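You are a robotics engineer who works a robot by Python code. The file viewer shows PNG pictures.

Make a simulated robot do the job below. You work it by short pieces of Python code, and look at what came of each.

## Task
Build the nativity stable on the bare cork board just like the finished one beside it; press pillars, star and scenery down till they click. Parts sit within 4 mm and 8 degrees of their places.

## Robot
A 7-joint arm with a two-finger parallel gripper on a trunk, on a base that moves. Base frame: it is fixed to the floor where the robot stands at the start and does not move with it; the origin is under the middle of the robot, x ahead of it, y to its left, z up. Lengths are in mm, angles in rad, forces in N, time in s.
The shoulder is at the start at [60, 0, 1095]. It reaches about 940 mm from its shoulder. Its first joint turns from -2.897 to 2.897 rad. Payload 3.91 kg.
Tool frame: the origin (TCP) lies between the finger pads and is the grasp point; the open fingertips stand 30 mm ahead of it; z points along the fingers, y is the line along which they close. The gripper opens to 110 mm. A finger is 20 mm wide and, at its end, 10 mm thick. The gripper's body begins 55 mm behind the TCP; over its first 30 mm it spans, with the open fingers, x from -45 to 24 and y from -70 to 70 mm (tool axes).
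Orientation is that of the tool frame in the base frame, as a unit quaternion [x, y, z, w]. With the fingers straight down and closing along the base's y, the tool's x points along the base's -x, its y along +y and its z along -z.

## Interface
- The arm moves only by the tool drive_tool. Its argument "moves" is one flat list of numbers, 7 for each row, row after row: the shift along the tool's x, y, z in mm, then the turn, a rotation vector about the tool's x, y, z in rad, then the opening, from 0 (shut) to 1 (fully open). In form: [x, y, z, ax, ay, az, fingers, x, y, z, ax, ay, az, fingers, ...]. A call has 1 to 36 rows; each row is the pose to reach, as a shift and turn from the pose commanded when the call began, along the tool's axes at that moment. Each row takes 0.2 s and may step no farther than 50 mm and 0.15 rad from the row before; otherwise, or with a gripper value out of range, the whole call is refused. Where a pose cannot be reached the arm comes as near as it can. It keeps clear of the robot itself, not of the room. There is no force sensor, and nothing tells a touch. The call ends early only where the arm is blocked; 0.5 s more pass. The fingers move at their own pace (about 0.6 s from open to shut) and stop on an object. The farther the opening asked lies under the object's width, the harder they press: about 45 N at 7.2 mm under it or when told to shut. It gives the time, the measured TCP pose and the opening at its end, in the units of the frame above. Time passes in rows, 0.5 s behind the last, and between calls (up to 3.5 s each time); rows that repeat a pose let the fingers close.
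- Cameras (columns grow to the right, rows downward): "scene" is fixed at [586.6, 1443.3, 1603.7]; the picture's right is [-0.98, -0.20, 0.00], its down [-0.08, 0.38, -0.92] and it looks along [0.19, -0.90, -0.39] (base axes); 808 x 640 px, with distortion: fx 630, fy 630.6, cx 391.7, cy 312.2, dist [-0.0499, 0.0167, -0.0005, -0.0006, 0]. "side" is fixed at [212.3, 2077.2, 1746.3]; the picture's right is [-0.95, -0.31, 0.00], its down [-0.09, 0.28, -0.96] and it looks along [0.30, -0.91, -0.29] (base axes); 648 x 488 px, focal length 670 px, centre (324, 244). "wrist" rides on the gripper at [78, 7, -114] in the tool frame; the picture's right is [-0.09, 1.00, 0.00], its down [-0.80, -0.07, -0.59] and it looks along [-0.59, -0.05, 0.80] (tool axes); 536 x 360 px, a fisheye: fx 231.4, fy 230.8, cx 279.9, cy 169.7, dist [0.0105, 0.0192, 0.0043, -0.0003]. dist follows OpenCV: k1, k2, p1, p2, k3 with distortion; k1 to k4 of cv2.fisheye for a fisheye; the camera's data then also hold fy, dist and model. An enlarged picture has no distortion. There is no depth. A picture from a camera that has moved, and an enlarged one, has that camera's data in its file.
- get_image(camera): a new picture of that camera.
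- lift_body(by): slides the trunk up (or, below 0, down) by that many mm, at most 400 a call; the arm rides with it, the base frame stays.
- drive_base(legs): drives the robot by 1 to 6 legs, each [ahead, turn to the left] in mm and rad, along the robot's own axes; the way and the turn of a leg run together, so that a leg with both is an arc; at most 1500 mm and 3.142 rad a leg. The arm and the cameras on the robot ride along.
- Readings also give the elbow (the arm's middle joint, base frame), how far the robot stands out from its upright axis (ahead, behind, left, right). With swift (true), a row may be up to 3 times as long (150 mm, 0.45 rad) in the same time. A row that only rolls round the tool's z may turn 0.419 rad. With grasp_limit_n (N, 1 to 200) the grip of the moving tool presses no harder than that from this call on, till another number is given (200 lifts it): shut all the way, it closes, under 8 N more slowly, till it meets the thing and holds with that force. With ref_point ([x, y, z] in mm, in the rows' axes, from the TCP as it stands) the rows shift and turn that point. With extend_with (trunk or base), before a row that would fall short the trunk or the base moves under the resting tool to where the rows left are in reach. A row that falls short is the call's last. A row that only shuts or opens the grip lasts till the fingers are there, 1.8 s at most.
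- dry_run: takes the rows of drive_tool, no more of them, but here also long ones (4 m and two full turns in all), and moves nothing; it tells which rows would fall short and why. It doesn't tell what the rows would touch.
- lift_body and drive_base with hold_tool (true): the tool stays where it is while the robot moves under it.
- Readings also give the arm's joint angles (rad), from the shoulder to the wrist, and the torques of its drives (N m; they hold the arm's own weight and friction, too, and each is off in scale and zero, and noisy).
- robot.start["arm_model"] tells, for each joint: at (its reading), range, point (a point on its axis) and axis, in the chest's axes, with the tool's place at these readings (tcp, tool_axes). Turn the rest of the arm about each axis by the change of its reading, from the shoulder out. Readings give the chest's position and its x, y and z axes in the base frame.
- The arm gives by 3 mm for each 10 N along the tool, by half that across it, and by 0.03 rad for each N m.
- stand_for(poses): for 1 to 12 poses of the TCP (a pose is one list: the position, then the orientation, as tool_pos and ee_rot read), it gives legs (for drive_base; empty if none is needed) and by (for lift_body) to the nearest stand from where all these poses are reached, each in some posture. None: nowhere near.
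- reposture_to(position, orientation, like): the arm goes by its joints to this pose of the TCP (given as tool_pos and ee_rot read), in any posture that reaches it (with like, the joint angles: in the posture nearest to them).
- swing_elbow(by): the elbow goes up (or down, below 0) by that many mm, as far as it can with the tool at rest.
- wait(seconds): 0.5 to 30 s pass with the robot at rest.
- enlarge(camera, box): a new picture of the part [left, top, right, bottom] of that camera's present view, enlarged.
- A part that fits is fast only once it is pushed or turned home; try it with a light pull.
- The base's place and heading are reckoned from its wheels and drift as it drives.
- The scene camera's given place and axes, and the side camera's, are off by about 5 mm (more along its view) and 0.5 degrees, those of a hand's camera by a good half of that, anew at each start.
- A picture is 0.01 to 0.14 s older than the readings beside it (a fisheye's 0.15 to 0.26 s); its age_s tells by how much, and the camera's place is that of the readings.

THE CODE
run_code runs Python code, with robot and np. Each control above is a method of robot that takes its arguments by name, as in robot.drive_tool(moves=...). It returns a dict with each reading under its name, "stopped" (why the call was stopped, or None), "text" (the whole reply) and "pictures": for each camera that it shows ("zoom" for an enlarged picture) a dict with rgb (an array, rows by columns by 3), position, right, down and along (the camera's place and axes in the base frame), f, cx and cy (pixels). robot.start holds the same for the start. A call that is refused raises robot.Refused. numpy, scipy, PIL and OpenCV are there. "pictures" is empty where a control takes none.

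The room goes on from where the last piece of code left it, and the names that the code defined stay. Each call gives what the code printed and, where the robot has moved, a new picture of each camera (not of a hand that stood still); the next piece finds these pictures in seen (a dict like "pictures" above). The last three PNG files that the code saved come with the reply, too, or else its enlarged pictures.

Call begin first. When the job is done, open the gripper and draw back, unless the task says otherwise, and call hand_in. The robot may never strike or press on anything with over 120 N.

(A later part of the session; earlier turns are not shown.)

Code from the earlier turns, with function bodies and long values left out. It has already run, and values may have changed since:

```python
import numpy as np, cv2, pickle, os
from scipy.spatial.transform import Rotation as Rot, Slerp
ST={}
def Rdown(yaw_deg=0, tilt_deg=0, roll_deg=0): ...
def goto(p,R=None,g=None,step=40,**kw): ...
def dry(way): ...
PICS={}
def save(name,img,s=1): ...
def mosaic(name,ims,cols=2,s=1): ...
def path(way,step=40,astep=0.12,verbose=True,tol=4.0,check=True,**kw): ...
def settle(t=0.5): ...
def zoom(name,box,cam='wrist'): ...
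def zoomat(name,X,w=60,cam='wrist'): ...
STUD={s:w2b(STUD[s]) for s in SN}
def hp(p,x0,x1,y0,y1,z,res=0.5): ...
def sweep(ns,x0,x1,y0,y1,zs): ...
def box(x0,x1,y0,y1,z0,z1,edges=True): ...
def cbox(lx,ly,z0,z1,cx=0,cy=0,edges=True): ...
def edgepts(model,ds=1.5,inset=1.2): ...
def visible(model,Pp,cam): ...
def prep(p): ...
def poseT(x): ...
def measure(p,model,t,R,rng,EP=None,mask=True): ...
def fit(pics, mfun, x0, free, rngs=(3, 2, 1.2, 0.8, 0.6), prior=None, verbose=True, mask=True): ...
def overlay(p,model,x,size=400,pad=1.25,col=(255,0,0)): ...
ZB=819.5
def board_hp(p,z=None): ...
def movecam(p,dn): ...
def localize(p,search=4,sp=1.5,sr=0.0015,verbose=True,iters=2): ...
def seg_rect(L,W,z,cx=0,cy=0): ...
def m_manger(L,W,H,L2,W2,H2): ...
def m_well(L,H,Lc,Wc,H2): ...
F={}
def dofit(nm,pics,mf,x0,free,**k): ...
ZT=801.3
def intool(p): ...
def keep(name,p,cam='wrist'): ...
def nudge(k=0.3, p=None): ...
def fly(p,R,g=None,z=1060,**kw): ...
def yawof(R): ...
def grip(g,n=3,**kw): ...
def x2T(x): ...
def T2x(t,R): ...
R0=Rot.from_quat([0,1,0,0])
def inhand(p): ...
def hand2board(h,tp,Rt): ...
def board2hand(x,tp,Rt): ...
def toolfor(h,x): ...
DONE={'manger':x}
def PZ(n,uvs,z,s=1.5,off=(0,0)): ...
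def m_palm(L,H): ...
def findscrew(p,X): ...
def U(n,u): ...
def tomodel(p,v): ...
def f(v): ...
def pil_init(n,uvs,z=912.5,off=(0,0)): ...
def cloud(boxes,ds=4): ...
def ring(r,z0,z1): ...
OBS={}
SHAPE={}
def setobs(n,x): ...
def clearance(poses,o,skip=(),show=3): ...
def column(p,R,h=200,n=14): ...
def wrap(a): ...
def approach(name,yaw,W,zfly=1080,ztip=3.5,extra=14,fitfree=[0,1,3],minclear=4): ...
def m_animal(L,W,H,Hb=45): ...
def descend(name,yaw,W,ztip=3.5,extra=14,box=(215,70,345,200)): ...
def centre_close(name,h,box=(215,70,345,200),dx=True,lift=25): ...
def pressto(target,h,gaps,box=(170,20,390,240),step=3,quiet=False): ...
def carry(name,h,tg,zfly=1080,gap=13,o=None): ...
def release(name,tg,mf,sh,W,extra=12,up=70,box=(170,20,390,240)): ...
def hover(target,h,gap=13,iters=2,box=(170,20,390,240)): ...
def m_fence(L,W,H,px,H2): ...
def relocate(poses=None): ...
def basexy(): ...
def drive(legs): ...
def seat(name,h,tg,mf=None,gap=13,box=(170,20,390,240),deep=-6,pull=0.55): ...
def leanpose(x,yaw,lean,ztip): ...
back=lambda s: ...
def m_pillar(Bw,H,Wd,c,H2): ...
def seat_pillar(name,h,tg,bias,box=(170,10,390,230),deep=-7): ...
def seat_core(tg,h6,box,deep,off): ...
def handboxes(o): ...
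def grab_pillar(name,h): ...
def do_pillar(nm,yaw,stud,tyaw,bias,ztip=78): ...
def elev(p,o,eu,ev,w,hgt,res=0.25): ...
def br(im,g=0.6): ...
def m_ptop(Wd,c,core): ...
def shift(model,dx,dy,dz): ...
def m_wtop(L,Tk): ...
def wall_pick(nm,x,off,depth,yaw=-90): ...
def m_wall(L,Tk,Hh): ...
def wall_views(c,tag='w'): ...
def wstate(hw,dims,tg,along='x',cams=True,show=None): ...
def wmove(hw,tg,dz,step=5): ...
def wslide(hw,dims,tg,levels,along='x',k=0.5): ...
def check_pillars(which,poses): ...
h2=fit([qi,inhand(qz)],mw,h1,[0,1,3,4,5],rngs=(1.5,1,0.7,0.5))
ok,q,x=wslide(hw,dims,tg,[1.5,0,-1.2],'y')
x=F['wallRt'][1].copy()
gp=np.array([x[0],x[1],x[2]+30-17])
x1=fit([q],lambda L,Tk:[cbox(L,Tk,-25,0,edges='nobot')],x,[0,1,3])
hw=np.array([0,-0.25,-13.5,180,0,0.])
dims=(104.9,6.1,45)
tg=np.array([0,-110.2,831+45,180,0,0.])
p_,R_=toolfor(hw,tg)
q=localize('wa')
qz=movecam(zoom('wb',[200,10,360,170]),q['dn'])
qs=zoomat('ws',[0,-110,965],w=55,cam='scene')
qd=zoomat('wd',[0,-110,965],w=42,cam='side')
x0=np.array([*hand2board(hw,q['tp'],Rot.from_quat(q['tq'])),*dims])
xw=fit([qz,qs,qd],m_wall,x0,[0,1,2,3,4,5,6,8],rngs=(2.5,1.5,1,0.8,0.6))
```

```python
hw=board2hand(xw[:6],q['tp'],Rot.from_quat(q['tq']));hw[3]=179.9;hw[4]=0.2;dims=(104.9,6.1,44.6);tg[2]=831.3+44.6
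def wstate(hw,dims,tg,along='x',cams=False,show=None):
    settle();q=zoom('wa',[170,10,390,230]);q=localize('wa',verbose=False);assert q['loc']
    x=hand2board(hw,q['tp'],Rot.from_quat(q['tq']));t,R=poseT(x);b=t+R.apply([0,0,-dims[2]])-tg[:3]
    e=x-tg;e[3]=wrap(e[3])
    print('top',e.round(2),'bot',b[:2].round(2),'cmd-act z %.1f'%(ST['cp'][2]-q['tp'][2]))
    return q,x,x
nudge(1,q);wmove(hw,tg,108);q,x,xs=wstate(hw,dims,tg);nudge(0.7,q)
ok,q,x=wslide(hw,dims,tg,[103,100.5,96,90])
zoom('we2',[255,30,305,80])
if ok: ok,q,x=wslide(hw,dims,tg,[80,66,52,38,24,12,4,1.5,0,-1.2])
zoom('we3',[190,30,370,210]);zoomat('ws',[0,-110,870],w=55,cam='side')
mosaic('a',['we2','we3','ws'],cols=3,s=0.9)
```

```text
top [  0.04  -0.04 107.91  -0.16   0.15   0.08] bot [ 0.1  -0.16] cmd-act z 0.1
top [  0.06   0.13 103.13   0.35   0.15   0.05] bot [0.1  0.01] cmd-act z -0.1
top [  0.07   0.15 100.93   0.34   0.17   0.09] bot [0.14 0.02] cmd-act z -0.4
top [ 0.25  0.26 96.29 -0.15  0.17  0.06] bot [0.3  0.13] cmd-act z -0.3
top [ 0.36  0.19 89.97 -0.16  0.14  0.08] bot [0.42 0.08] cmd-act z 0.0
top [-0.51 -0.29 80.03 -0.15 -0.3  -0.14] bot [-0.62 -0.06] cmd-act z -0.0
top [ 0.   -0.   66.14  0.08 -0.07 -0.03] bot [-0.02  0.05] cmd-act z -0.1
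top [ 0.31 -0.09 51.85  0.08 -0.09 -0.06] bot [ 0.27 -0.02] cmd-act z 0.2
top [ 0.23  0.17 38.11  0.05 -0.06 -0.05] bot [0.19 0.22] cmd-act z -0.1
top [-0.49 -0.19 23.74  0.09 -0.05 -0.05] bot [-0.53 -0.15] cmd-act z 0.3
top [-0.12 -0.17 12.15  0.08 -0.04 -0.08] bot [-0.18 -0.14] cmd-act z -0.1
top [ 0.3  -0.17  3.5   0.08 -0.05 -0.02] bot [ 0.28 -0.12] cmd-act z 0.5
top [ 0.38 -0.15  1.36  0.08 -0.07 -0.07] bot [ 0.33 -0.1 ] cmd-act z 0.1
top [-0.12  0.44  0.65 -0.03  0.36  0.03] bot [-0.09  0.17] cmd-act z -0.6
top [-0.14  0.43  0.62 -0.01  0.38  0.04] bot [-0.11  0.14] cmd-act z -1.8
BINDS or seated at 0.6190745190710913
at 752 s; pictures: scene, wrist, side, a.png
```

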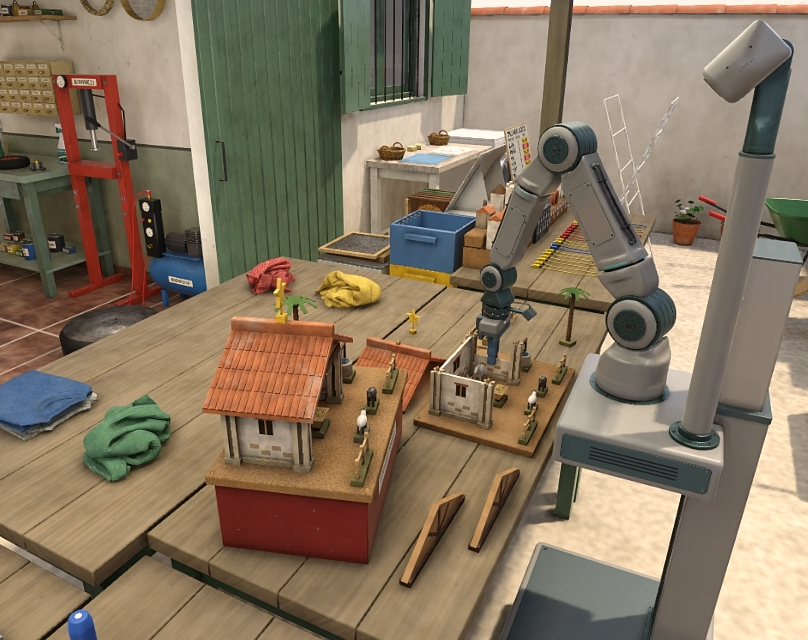

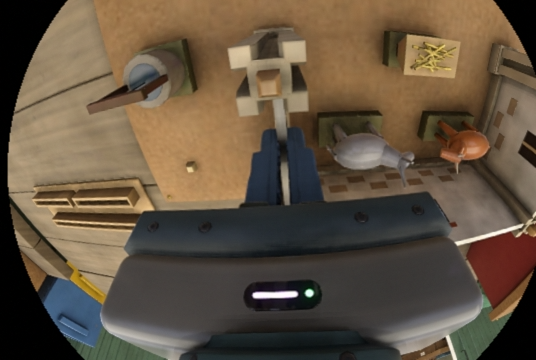

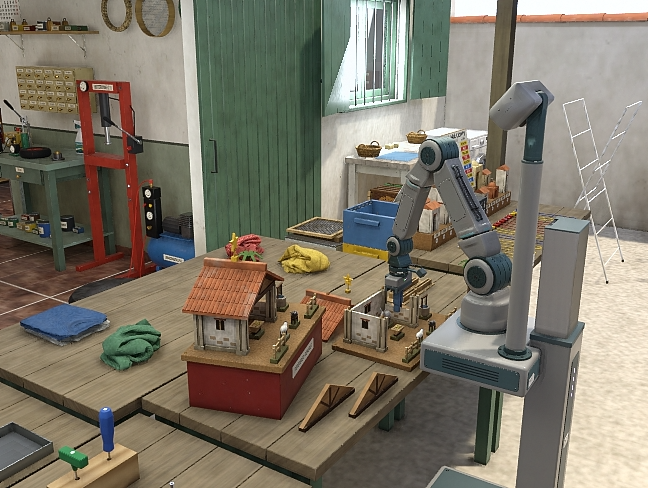

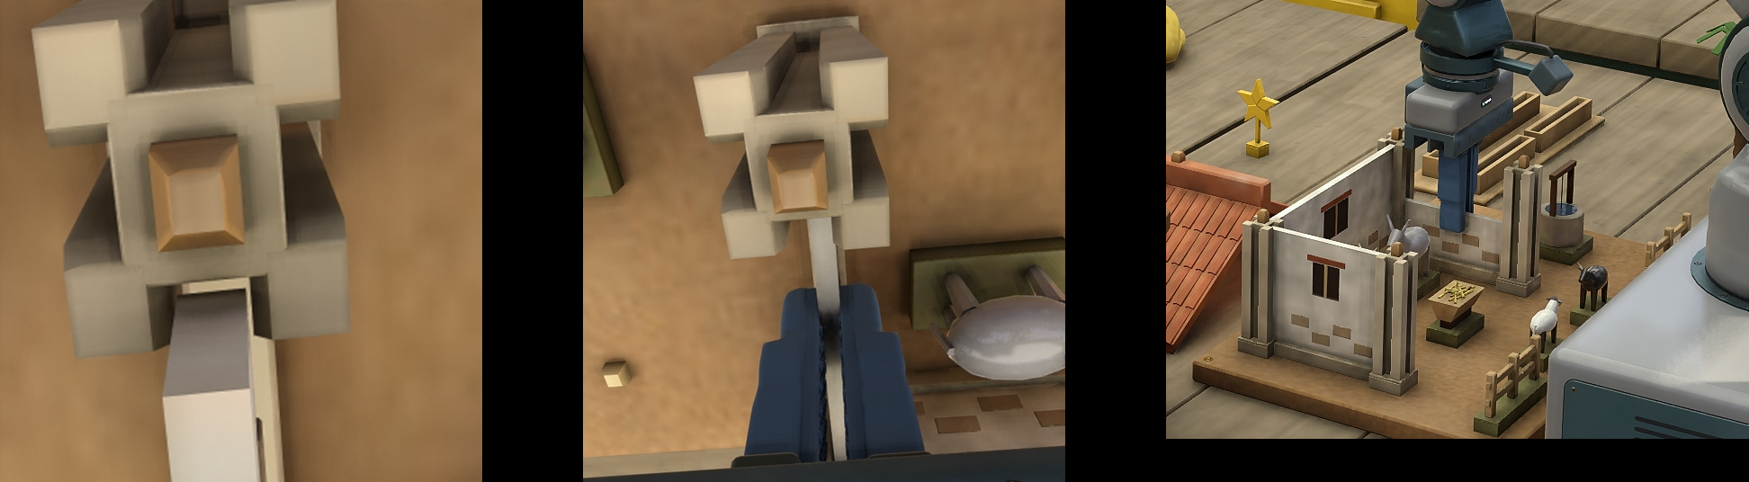

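```python
grip(14/110,3,tol=None,verbose=False);goto(ST['cp']+[0,0,100],step=15,verbose=False)
SHAPE['wallR']=cloud([cbox(105,6,-45,0)]);setobs('wallR',tg)
check_pillars(['pFL','pBL','pFR','pBR'],[([0,30,1060],-90),([10,0,1090],0),([0,-30,1060],90)])
def handboxes(o):
    B={'body':box(-27,27,-72,72,-115,-55),'plug':box(-46,-24,-30,30,-130,-65),'cam':box(62,108,-12,26,-148,-102),'wrist':box(-45,45,-45,45,-260,-115)}
    for s in(1,-1):
        a=sorted([s*o/2,s*(o/2+10.5)]);b=sorted([s*o/2,s*(o/2+15)])
        B['tip%+d'%s]=box(-10,10,*a,0,30);B['fing%+d'%s]=box(-11,11,*b,-55,0)
    return B
x=F['palm'][1];F['palm']=(m_palm,np.array([x[0],x[1],ZT,x[3]+90,0,0,36.1,10.8]));x=F['palm'][1]
OBS['table']=cloud([box(-215,200,-800,-262,ZT-1,ZT)],8)
for lean in(35,40):
    gp,R=leanpose(x,x[3],lean,8.5);print(lean,gp)
    clearance([(gp-R.apply([0,0,s]),R) for s in range(0,200,15)],54,skip=['table'])
    cb=handboxes(54)['cam'];print('cam bottom',min((gp+R.apply([a,0,b]))[2] for a in(cb[0][0],cb[1][0]) for b in(cb[0][2],cb[1][2]))-ZT)
    g2=np.array([43,-205.4,ZB+8.5]);R2=Rdown(90,lean);g2=g2-R2.apply([0,0,30])
    clearance(column(g2,R2,60),50,skip=['palm','table'],show=4)
    dry([(gp-R.apply([0,0,150]),R),(gp,R),(g2+[0,0,40],R2),(g2,R2)])
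del OBS['table']
save('a',PICS['pv1']['rgb'])
```

```text
pFL moved [-0.08 -0.03  0.11 -0.01]
pBL moved [ 0.1   0.02 -0.13  0.16]
pFR moved [-0.04 -0.01  0.02 -0.12]
pBR moved [-0.02 -0.    0.09 -0.15]
35 [-129.414 -454.467  834.375]
clear [('palm', (0.0, 'plug')), ('rack', (150.1, 'tip-1')), ('fence2', (178.9, 'tip+1'))]
cam bottom 54.681814720234
clear [('well', (28.6, 'body')), ('rack', (54.3, 'cam')), ('roof', (68.6, 'tip-1')), ('pil3', (73.4, 'tip-1'))]
every row is in reach
40 [-130.064 -456.439  832.781]
clear [('palm', (9.0, 'tip+1')), ('rack', (150.3, 'tip-1')), ('fence2', (179.4, 'tip+1'))]
cam bottom 40.19680464555893
clear [('well', (30.7, 'body')), ('rack', (41.1, 'cam')), ('roof', (69.1, 'tip-1')), ('pil3', (73.9, 'tip-1'))]
every row is in reach
at 767 s; pictures: scene, wrist, side, a.png
```

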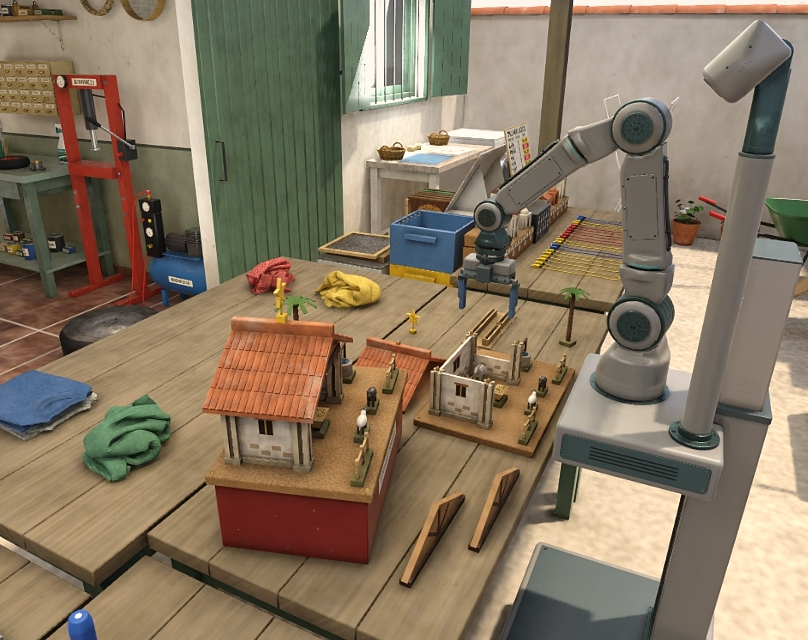

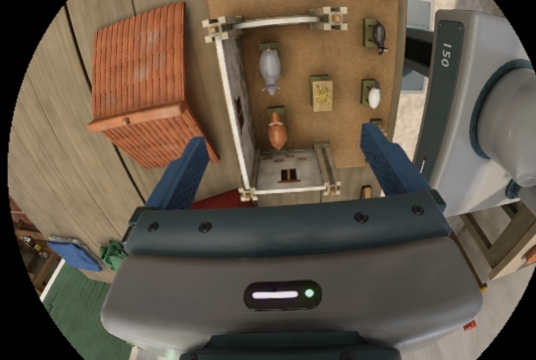

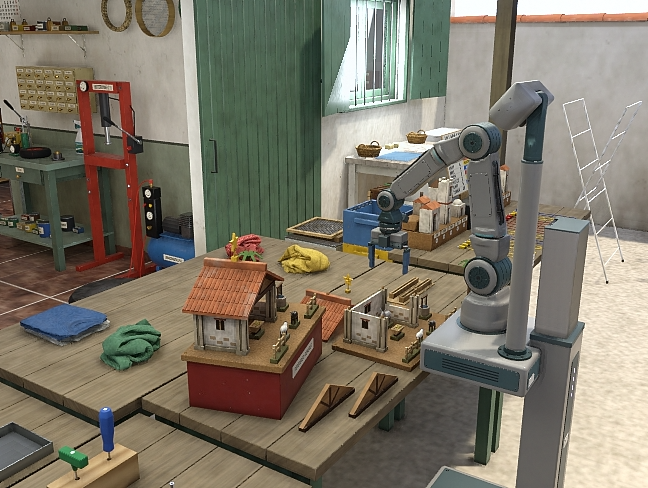

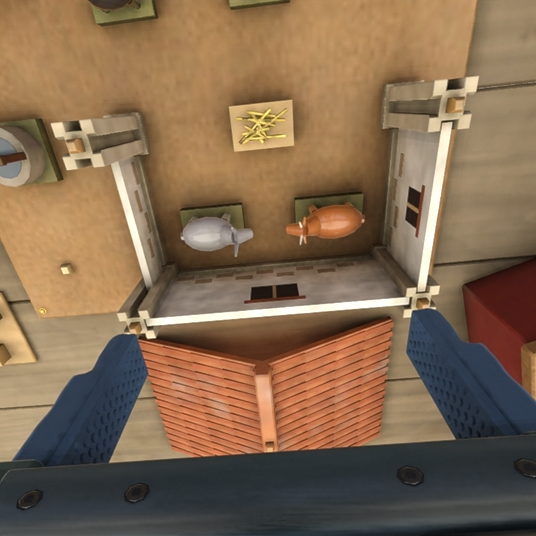

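```python
x=F['palm'][1];gp,R=leanpose(x,x[3],41,9)
back=lambda s:gp-R.apply([0,0,s])
b=back(150)
path([([-20,-250,1120],Rdown(85,10),56/110),([b[0],b[1],1120],R,56/110)],tol=6);nudge(0.6)
path([(b,R,56/110),(back(70),R,56/110,25)]);settle();q=zoom('palm_a',[205,30,355,180]);nudge(0.5,q)
def m_palm(L,H): return [cbox(L,L,0,H),cbox(12,12,H,170,edges=False)]
qs=zoomat('sc',[x[0],x[1]-30,880],w=55,cam='scene')
x=fit([q],m_palm,x,[0,1,3]);x2=fit([q,qs],m_palm,x,[0,1,2,3]);F['palm']=(m_palm,x)
mosaic('a',[overlay(q,m_palm,x,640,2),PICS['sc']['rgb']])
```

```text
t 770.7 p [-163.052 -549.764 1120.707] err [-2.051  0.514  0.707] rerr(deg) [-0.26  0.23 -0.34] open 56.2 q [1.534, 0.967, 0.4, 0.763, 0.124, 2.016, -2.41]
t 773.0 p [-145.926 -499.663  886.207] err [-1.359  0.769  0.436] rerr(deg) [ 0.14 -0.3  -0.09] open 56.2 q [1.564, 1.105, 0.394, 1.229, 0.059, 1.443, -2.527]
fit [-126.04 -439.52  801.3    71.63    0.      0.     36.1    10.8 ] n [107] med 0.1
fit [-125.82 -441.09  803.27   69.49    0.      0.     36.1    10.8 ] n [87, 117] med 0.13
at 773 s; pictures: scene, wrist, side, a.png
```

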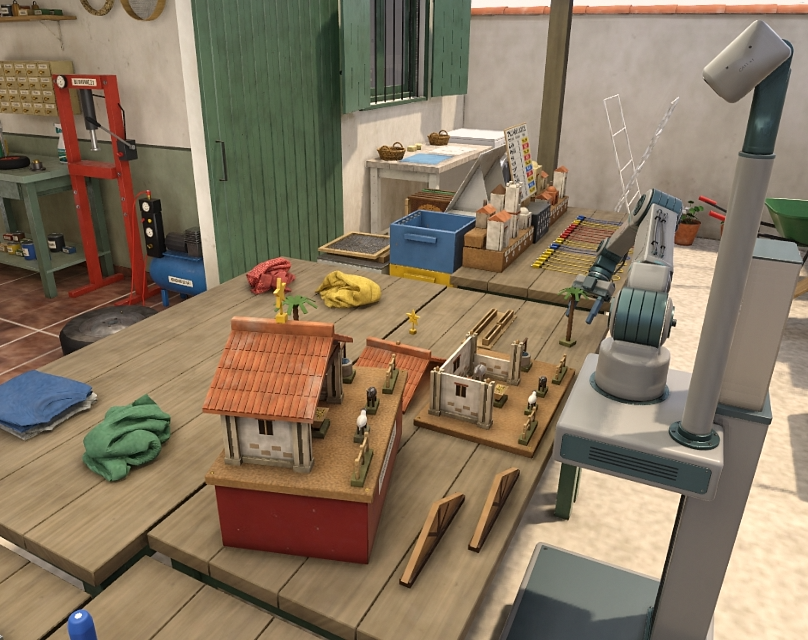

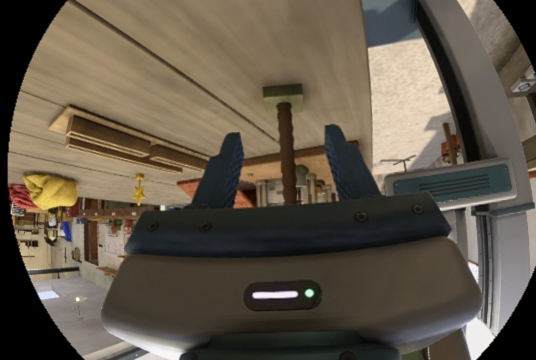

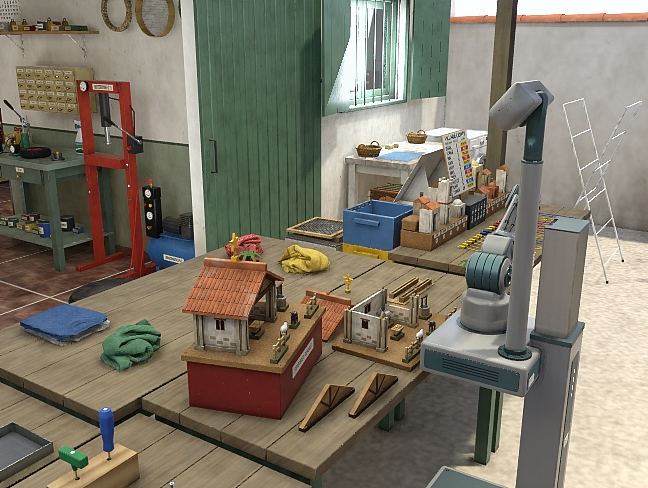

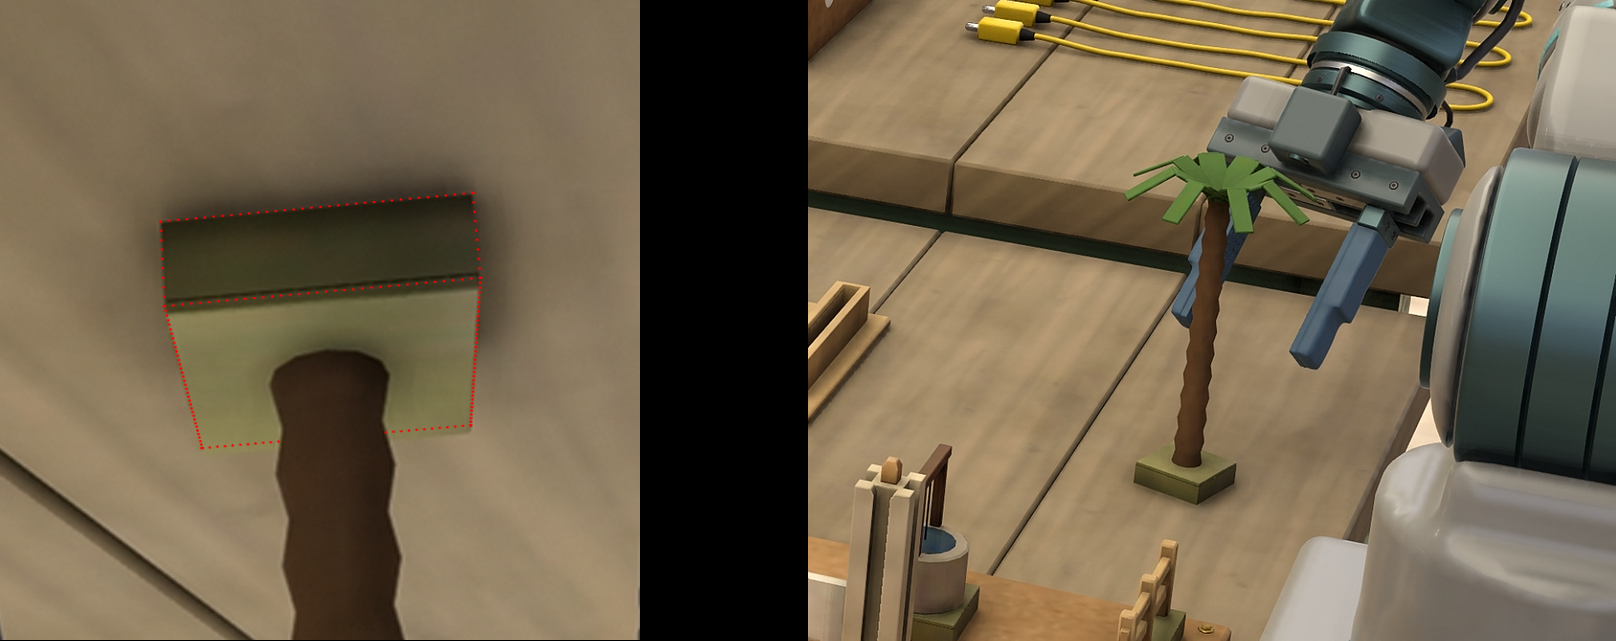

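```python
gp,R=leanpose(x,x[3],41,8);gp=gp+2*np.array([np.cos(np.radians(x[3])),np.sin(np.radians(x[3])),0])
clearance([(gp,R)],54,show=2)
path([(back(30),R,54/110,15),(gp,R,54/110,10)]);settle();q=zoom('palm_g',[205,60,355,210]);nudge(0.5,q)
h0=np.concatenate([board2hand(x[:6],ST['cp'],ST['cR']),[36.1,11.6]]);print(h0)
h=fit([inhand(q)],m_palm,h0,[0,1,2]);im0=overlay(inhand(q),m_palm,h,400,2)
assert np.abs(h[:3]-h0[:3]).max()<3.5
goto(ST['cp']+(ST['cR']*R0.inv()).apply([0,h[1]+0.3,0]))
grip(0,4)
goto(ST['cp']+[0,0,25],step=6);settle();q=zoom('palm_h',[205,60,355,210]);h[1]=0;h[6]=ST['o']+1.0
h=fit([inhand(q)],m_palm,h,[0,1,2,7]);print(ST['o'])
qs=zoomat('sc',[x[0],x[1],910],w=55,cam='scene')
mosaic('a',[im0,overlay(inhand(q),m_palm,h,400,2),cv2.resize(PICS['sc']['rgb'],(505,400))],cols=3)
```

```text
clear [('palm', (7.5, 'tip-1')), ('rack', (151.7, 'tip-1'))]
t 775.1 p [-131.552 -455.485  832.507] err [0.064 0.819 0.565] rerr(deg) [0.15 0.15 0.19] open 54.7 q [1.548, 1.124, 0.393, 1.4, 0.056, 1.251, -2.527]
[ -7.118   0.377 -34.617  -0.098  -0.144  40.962  36.1    11.6  ]
fit [ -7.35  -0.42 -34.09  -0.1   -0.14  40.96  36.1   11.6 ] n [125] med 0.05
t 775.8 p [-131.536 -456.309  832.907] err [-0.568 -0.175  0.8  ] rerr(deg) [-0.09  0.18  0.07] open 54.7 q [1.548, 1.124, 0.393, 1.398, 0.054, 1.253, -2.527]
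t 777.0 p [-131.001 -456.372  832.507] err [-0.033 -0.237  0.4  ] rerr(deg) [ 0.08 -0.1  -0.12] open 34.9 q [1.548, 1.126, 0.393, 1.396, 0.054, 1.253, -2.527]
t 778.3 p [-130.367 -455.268  857.907] err [0.601 0.866 0.8  ] rerr(deg) [-0.1   0.03  0.02] open 34.9 q [1.553, 1.077, 0.403, 1.414, 0.063, 1.281, -2.517]
fit [ -8.42  -0.36 -31.3   -0.1   -0.14  40.96  35.9   10.12] n [105] med 0.06
34.9
at 779 s; pictures: scene, wrist, side, a.png
```

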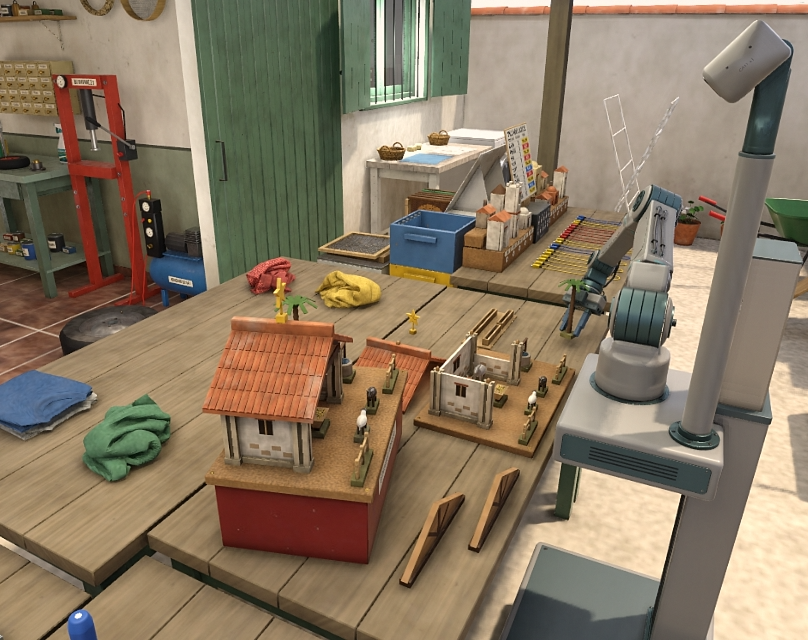

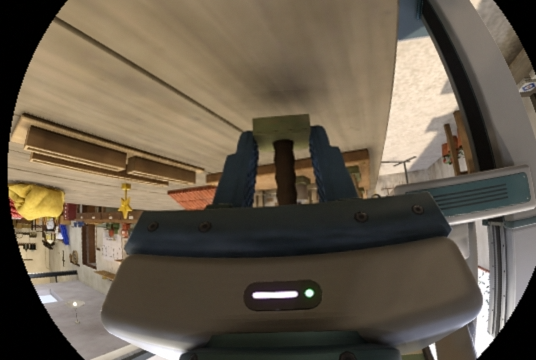

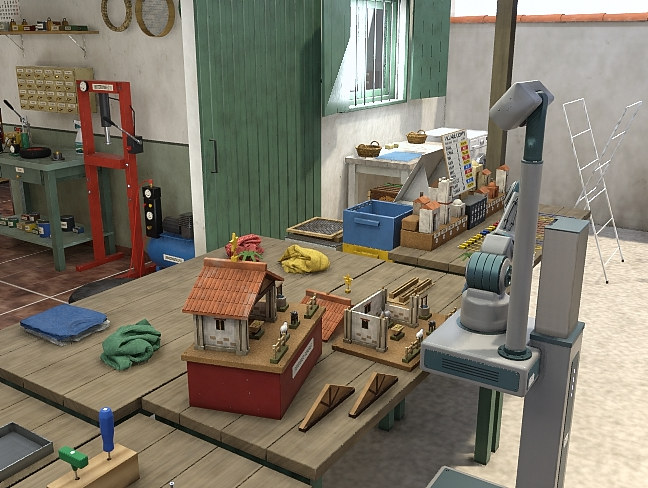

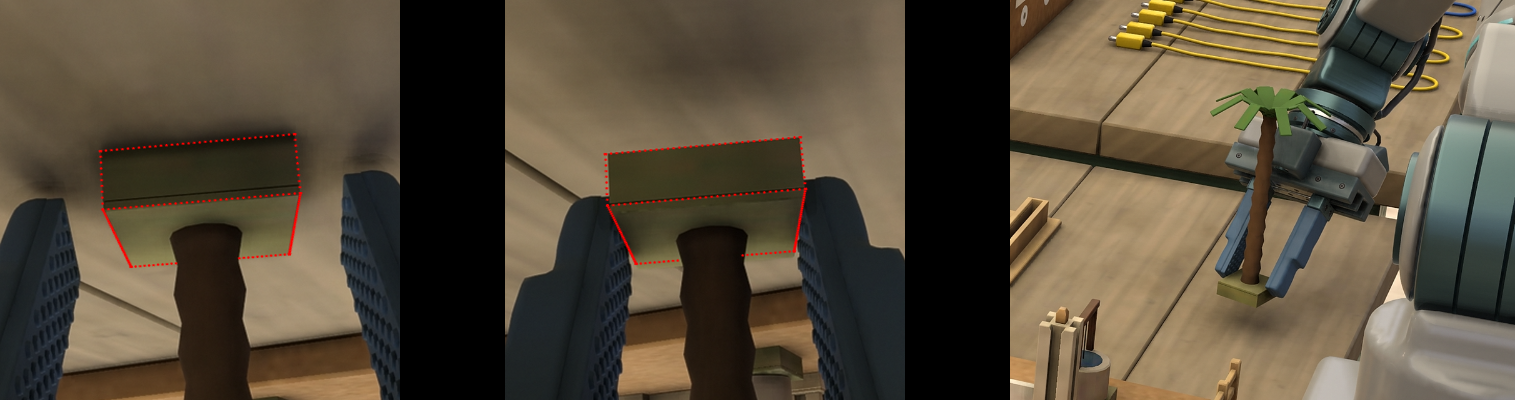

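```python
hp_=np.array([-7.8,-0.35,-33,0,0,41.]);hp_[3:]=h[3:6]
tg=np.array([*STUD['palm'][:2],ZB,90,0,0]);p_,R_=toolfor(hp_,tg);print(p_)
path([(ST['cp']+[0,0,25],ST['cR'],0,15),(p_+[0,-130,40],R_,0,25),(p_+[0,0,40],R_,0,20),(p_+[0,0,22],R_,0,8)],tol=6)
settle();q=zoom('pa',[150,20,410,280]);q=localize('pa',search=5);qz=movecam(zoom('pb',[205,40,355,190]),q.get('dn',np.zeros(6)))
qs=zoomat('ps',[43,-205,930],w=55,cam='scene');qd=zoomat('pd',[43,-205,930],w=42,cam='side')
x0=np.array([*hand2board(hp_,q['tp'],Rot.from_quat(q['tq'])),36,11.6]);print(x0)
mp=lambda L,H:[cbox(L,L,0,H),cbox(12,12,H,170,edges=False)]
mosaic('a',[overlay(qz,mp,x0,600,2.5),cv2.resize(qs['rgb'],(757,600))[:,80:680],cv2.resize(qd['rgb'],(797,600))[:,100:700]],cols=3)
```

```text
[  42.833 -221.17   849.534]
t 783.4 p [  42.114 -219.52   871.907] err [-0.719  1.649  0.373] rerr(deg) [ 0.12 -0.07  0.21] open 34.9 q [1.171, 0.958, 0.574, 1.773, 0.089, 0.991, -2.323]
loc n 100 d [0.74 0.01 0.21] [-0.03  0.03  0.06] med px 0.11
[  43.673 -203.742  842.425   90.24     0.028   -0.103   36.      11.6  ]
at 784 s; pictures: scene, wrist, side, a.png
```

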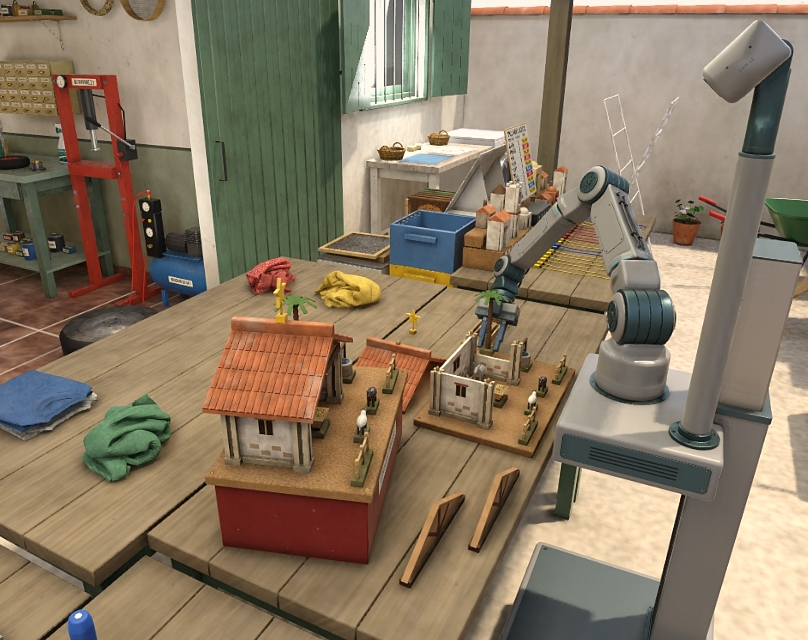

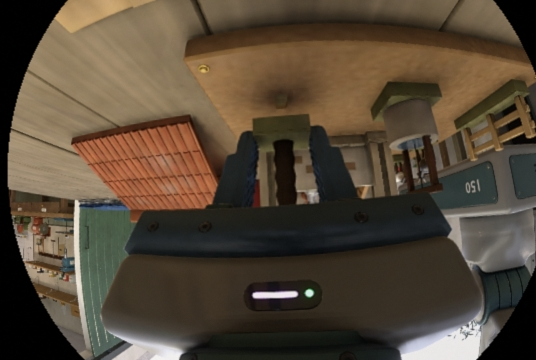

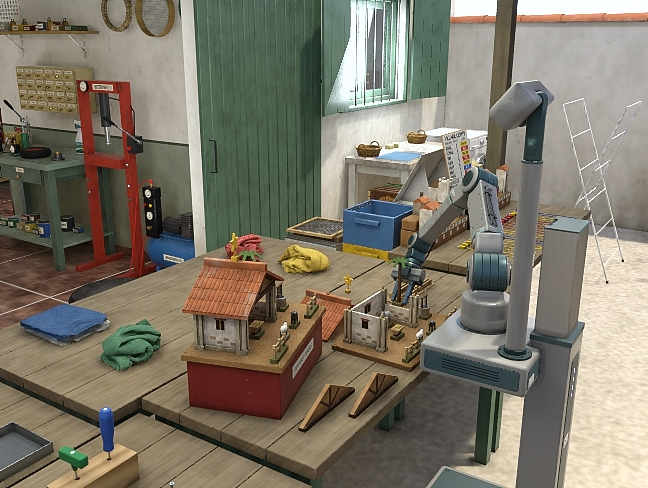

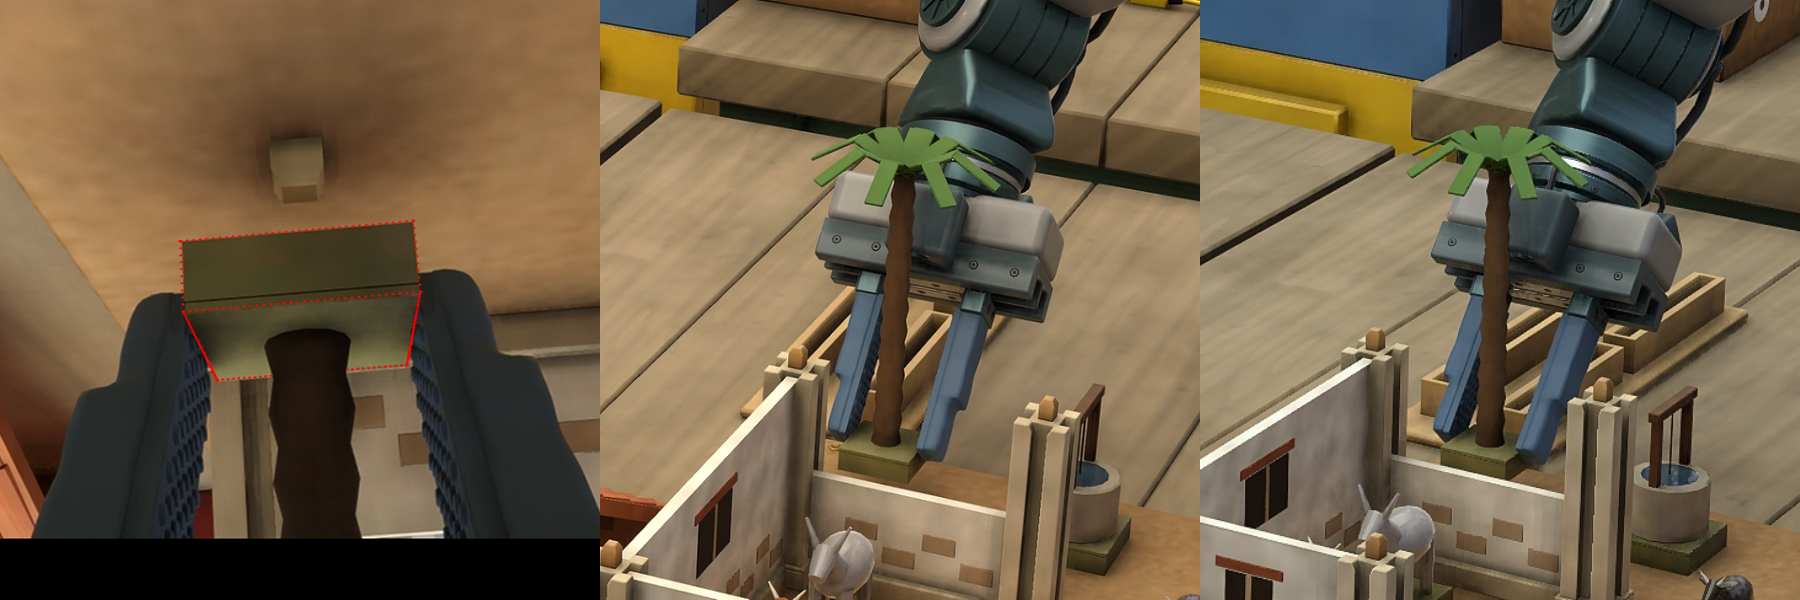

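```python
qs=zoomat('ps',[43,-205,860],w=40,cam='scene')
xw=fit([qz,qs],mp,x0,[0,1,2,3,6,7],rngs=(2,1.2,0.8,0.6))
xw1=fit([qz],mp,[*xw[:6],36,xw[7]],[0,1,2],rngs=(1,0.8,0.6))
h1=board2hand(xw[:6],q['tp'],Rot.from_quat(q['tq']));print(h1)
qc=zoomat('pc',[43,-205,1000],w=40,cam='scene')
t,R=poseT(xw[:6]);tr=[((0,0,12),(0,0,165))]+[((0,0,172),(47*np.cos(a),47*np.sin(a),157)) for a in np.arange(8)*np.pi/4]
mosaic('a',[overlay(qz,mp,xw,500,1.5),overlay(qs,mp,xw,500,1.5),overlay(qc,tr,xw[:6],500,1.0)],cols=3)
```

```text
fit [  43.64 -202.9   842.18   90.19    0.03   -0.1    35.98   11.84] n [113, 131] med 0.06
fit [  43.67 -202.9   842.18   90.19    0.03   -0.1    36.     11.84] n [117] med 0.08
[ -7.326  -0.317 -33.743  -0.158  -0.184  40.962]
at 784 s; pictures: a.png
```

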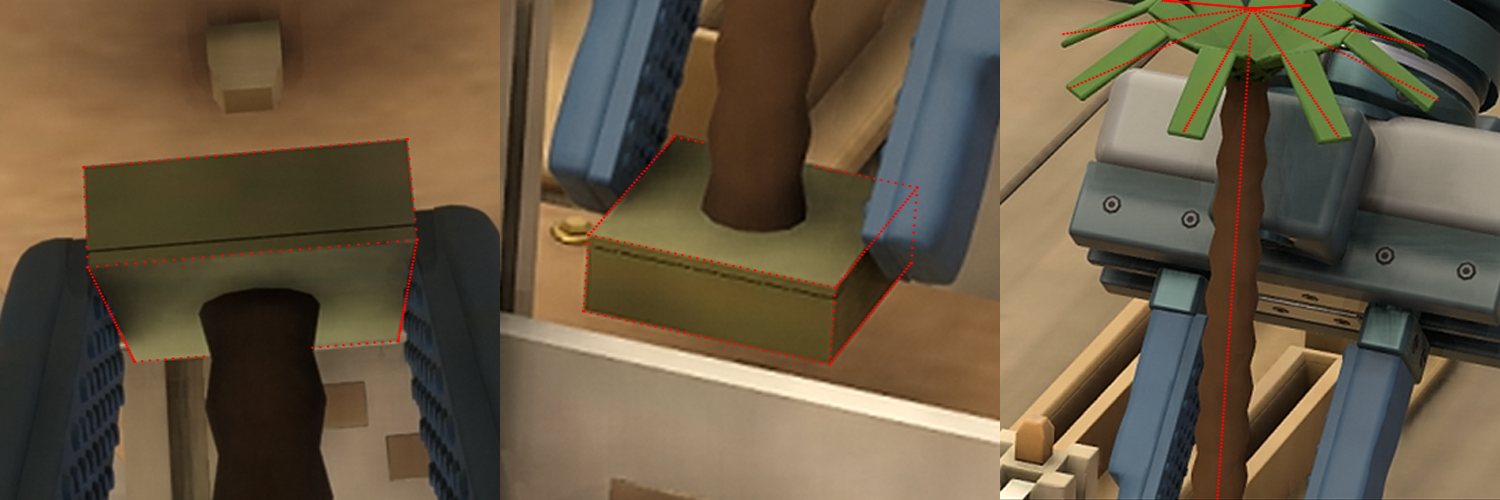

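```python
hp_=h1.copy();hp_[3]=0;B=(150,20,410,280)
hover(tg,hp_,gap=12,iters=4,box=B)
o=pressto(tg,hp_,[8,4],B)
assert o[1][2]<5.6
def press_lean(gaps,zs=0):
    out=[]
    for g in gaps:
        t=tg.copy();t[2]+=g;t[1]+=0.315*max(0,zs-g);p_,R_=toolfor(hp_,t)
        goto(p_,R_,step=2.5,tol=None,verbose=False,check=False);settle();zoom('pr',B);q=localize('pr',verbose=False)
        d=hand2board(hp_,q['tp'],Rot.from_quat(q['tq']))-tg;print('gap %.1f'%g,d.round(2),q['loc'],ST['r']['joint torques'][1]);out.append(d)
    return out
o=press_lean([-1.5,-5,-2,-0.7])
qz=movecam(zoom('pb',[205,60,355,210]),PICS['pr']['dn']);xw=fit([qz],mp,[*tg,36,11.8],[0,1,2],rngs=(1.5,1,0.6))
save('a',overlay(qz,mp,np.array([*tg,36,11.8]),500,1.5))
```

```text
hover to go [ -0.54  -2.48 -10.79  -0.3    0.09   0.1 ]
hover to go [0.34 0.68 0.36 0.19 0.11 0.09]
hover to go [0.37 0.61 0.28 0.2  0.11 0.1 ]
hover to go [-0.74  0.16  0.45 -0.26 -0.34 -0.12]
gap 8.0 [-0.3  -0.16  8.53 -0.25 -0.11 -0.1 ] F~2  tq -19.5
gap 4.0 [-0.18 -0.27  4.76 -0.18 -0.1  -0.11] F~3  tq -19.69
gap -1.5 [ 0.02 -0.15  0.3  -0.16 -0.14 -0.03] True -17.65
gap -5.0 [ 0.02 -0.2   0.31 -0.16 -0.13 -0.05] True -13.64
gap -2.0 [ 0.02 -0.17  0.32 -0.2  -0.15 -0.04] True -16.57
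gap -0.7 [ 0.02 -0.18  0.32 -0.22 -0.16 -0.01] True -18.55
fit [  43.11 -205.53  819.72   90.      0.      0.     36.     11.8 ] n [122] med 0.06
at 795 s; pictures: scene, wrist, side, a.png
```

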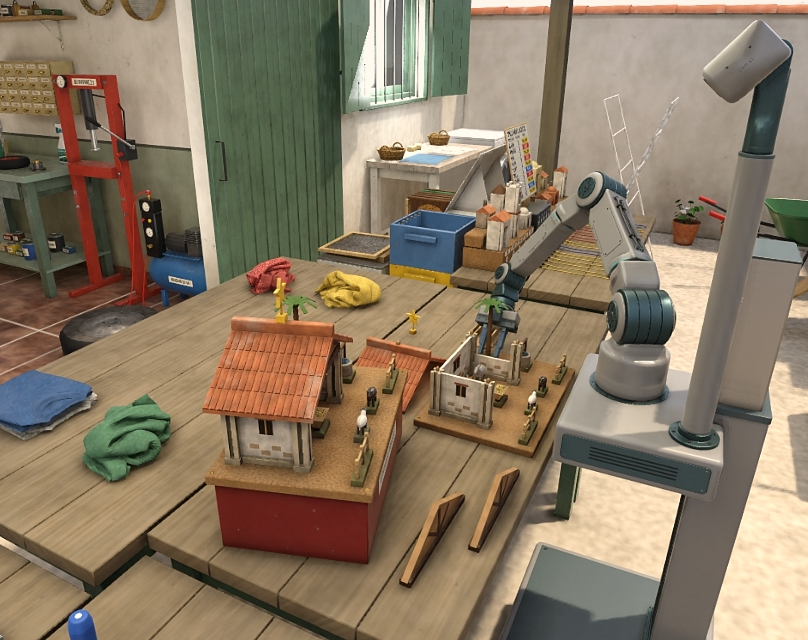

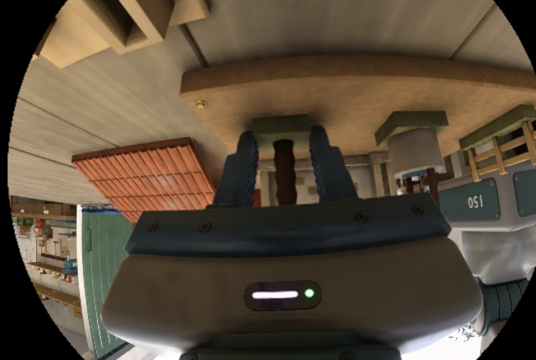

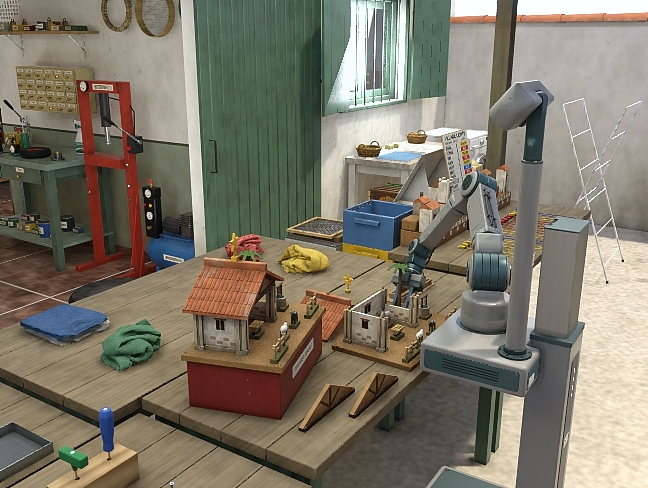

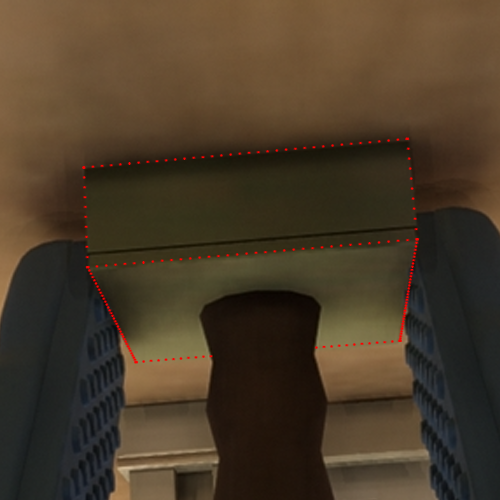

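```python
grip(52/110,3,tol=None,verbose=False)
goto(ST['cp']-ST['cR'].apply([0,0,70]),step=15);settle();q=zoom('pa',[150,20,410,280]);q=localize('pa');nudge(1,q)
xw=fit([q],mp,[*tg,36,11.8],[0,1,3]);DONE['palm']=xw;setobs('palm',xw)
goto(ST['cp']-ST['cR'].apply([0,0,80]),step=25);goto(ST['cp']+[0,-10,170])
path([([-20,-200,1150],Rdown(50,10),1),([-60,100,1130],Rdown(0),1),([-70,340,1080],Rdown(0),1)],tol=6);nudge(0.6)
settle();zoom('t0',[150,0,410,260]);localize('t0')
goto([-60,450,1080],Rdown(0));settle();zoom('t1',[150,0,410,260])
zoomat('ts',[-130,410,830],w=75,cam='scene');zoomat('td',[-130,410,830],w=55,cam='side')
def m_truss(L,W,Hb,Tk,Ha,He):
    m=[cbox(L,W,0,Hb)]+[cbox(L*(1-(i+1)/8),Tk,Hb,He+(Ha-He)*(i+1)/8-0.2,edges=False) for i in range(7)]
    for b in(1,-1): m+=[((a*L/2,b*Tk/2,He),(0,b*Tk/2,Ha)) for a in(1,-1)]
    m+=[((0,-Tk/2,Ha),(0,Tk/2,Ha))]+[((a*L/2,-Tk/2,He),(a*L/2,Tk/2,He)) for a in(1,-1)]
    return m
ims=[]
dofit('truss1',['t0','ts','l1','l3'],m_truss,[-167,347,ZT,90,0,0,250,18,12,12,72,13],[0,1,3,6,7,8,9,10,11],rngs=(4,3,2,1.2,0.8,0.6))
dofit('truss2',['t1','ts','td','l3'],m_truss,[-95,472,ZT,90,0,0,*F['truss1'][1][6:]],[0,1,3,6,7,8,9,10,11],rngs=(4,3,2,1.2,0.8,0.6))
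mosaic('a',[overlay(n,m_truss,F[t][1],640,1.05) for n,t in(('t0','truss1'),('ts','truss2'),('td','truss2'))],cols=3)
```

```text
t 797.2 p [  41.379 -266.643  901.807] err [-1.691  1.04  -0.138] rerr(deg) [-0.03 -0.18 -0.23] open 51.9 q [1.215, 0.939, 0.571, 1.662, 0.077, 1.131, -2.332]
loc n 111 d [ 0.19 -0.69  0.22] [0.06 0.03 0.  ] med px 0.06
fit [  43.15 -205.23  819.5    89.56    0.      0.     36.     11.8 ] n [122] med 0.07
t 798.9 p [  41.638 -320.127  962.007] err [-0.089 -0.492 -0.299] rerr(deg) [-0.08  0.02  0.05] open 51.9 q [1.246, 0.901, 0.576, 1.496, 0.075, 1.344, -2.33]
t 800.3 p [  41.311 -328.502 1134.507] err [-0.416  1.133  2.201] rerr(deg) [-0.13 -0.16 -0.19] open 51.9 q [1.269, 0.702, 0.637, 1.316, 0.162, 1.684, -2.229]
t 805.4 p [ -71.164  339.69  1079.707] err [-1.164 -0.31  -0.293] rerr(deg) [-0.21 -0.14  0.19] open 110.2 q [1.203, -0.82, 1.606, 1.93, 0.855, 1.302, 0.138]
loc n 49 d [-1.14  1.11 -0.47] [0.02 0.04 0.08] med px 0.05
t 807.0 p [ -59.99   450.542 1078.407] err [ 0.01   0.542 -1.593] rerr(deg) [-0.14  0.21  0.06] open 110.2 q [1.347, -0.937, 1.759, 1.571, 0.927, 1.424, 0.351]
truss1 fit [-167.03  346.59  801.3    90.07    0.      0.    250.85   20.81   11.53   12.16   75.86   10.19] n [871, 750, 674, 485] med 0.19
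truss2 fit [-95.5  471.62 801.3   90.03   0.     0.   248.32  20.36  11.01  12.11  76.46  11.11] n [419, 743, 758, 777] med 0.18
at 807 s; pictures: scene, wrist, side, a.png
```

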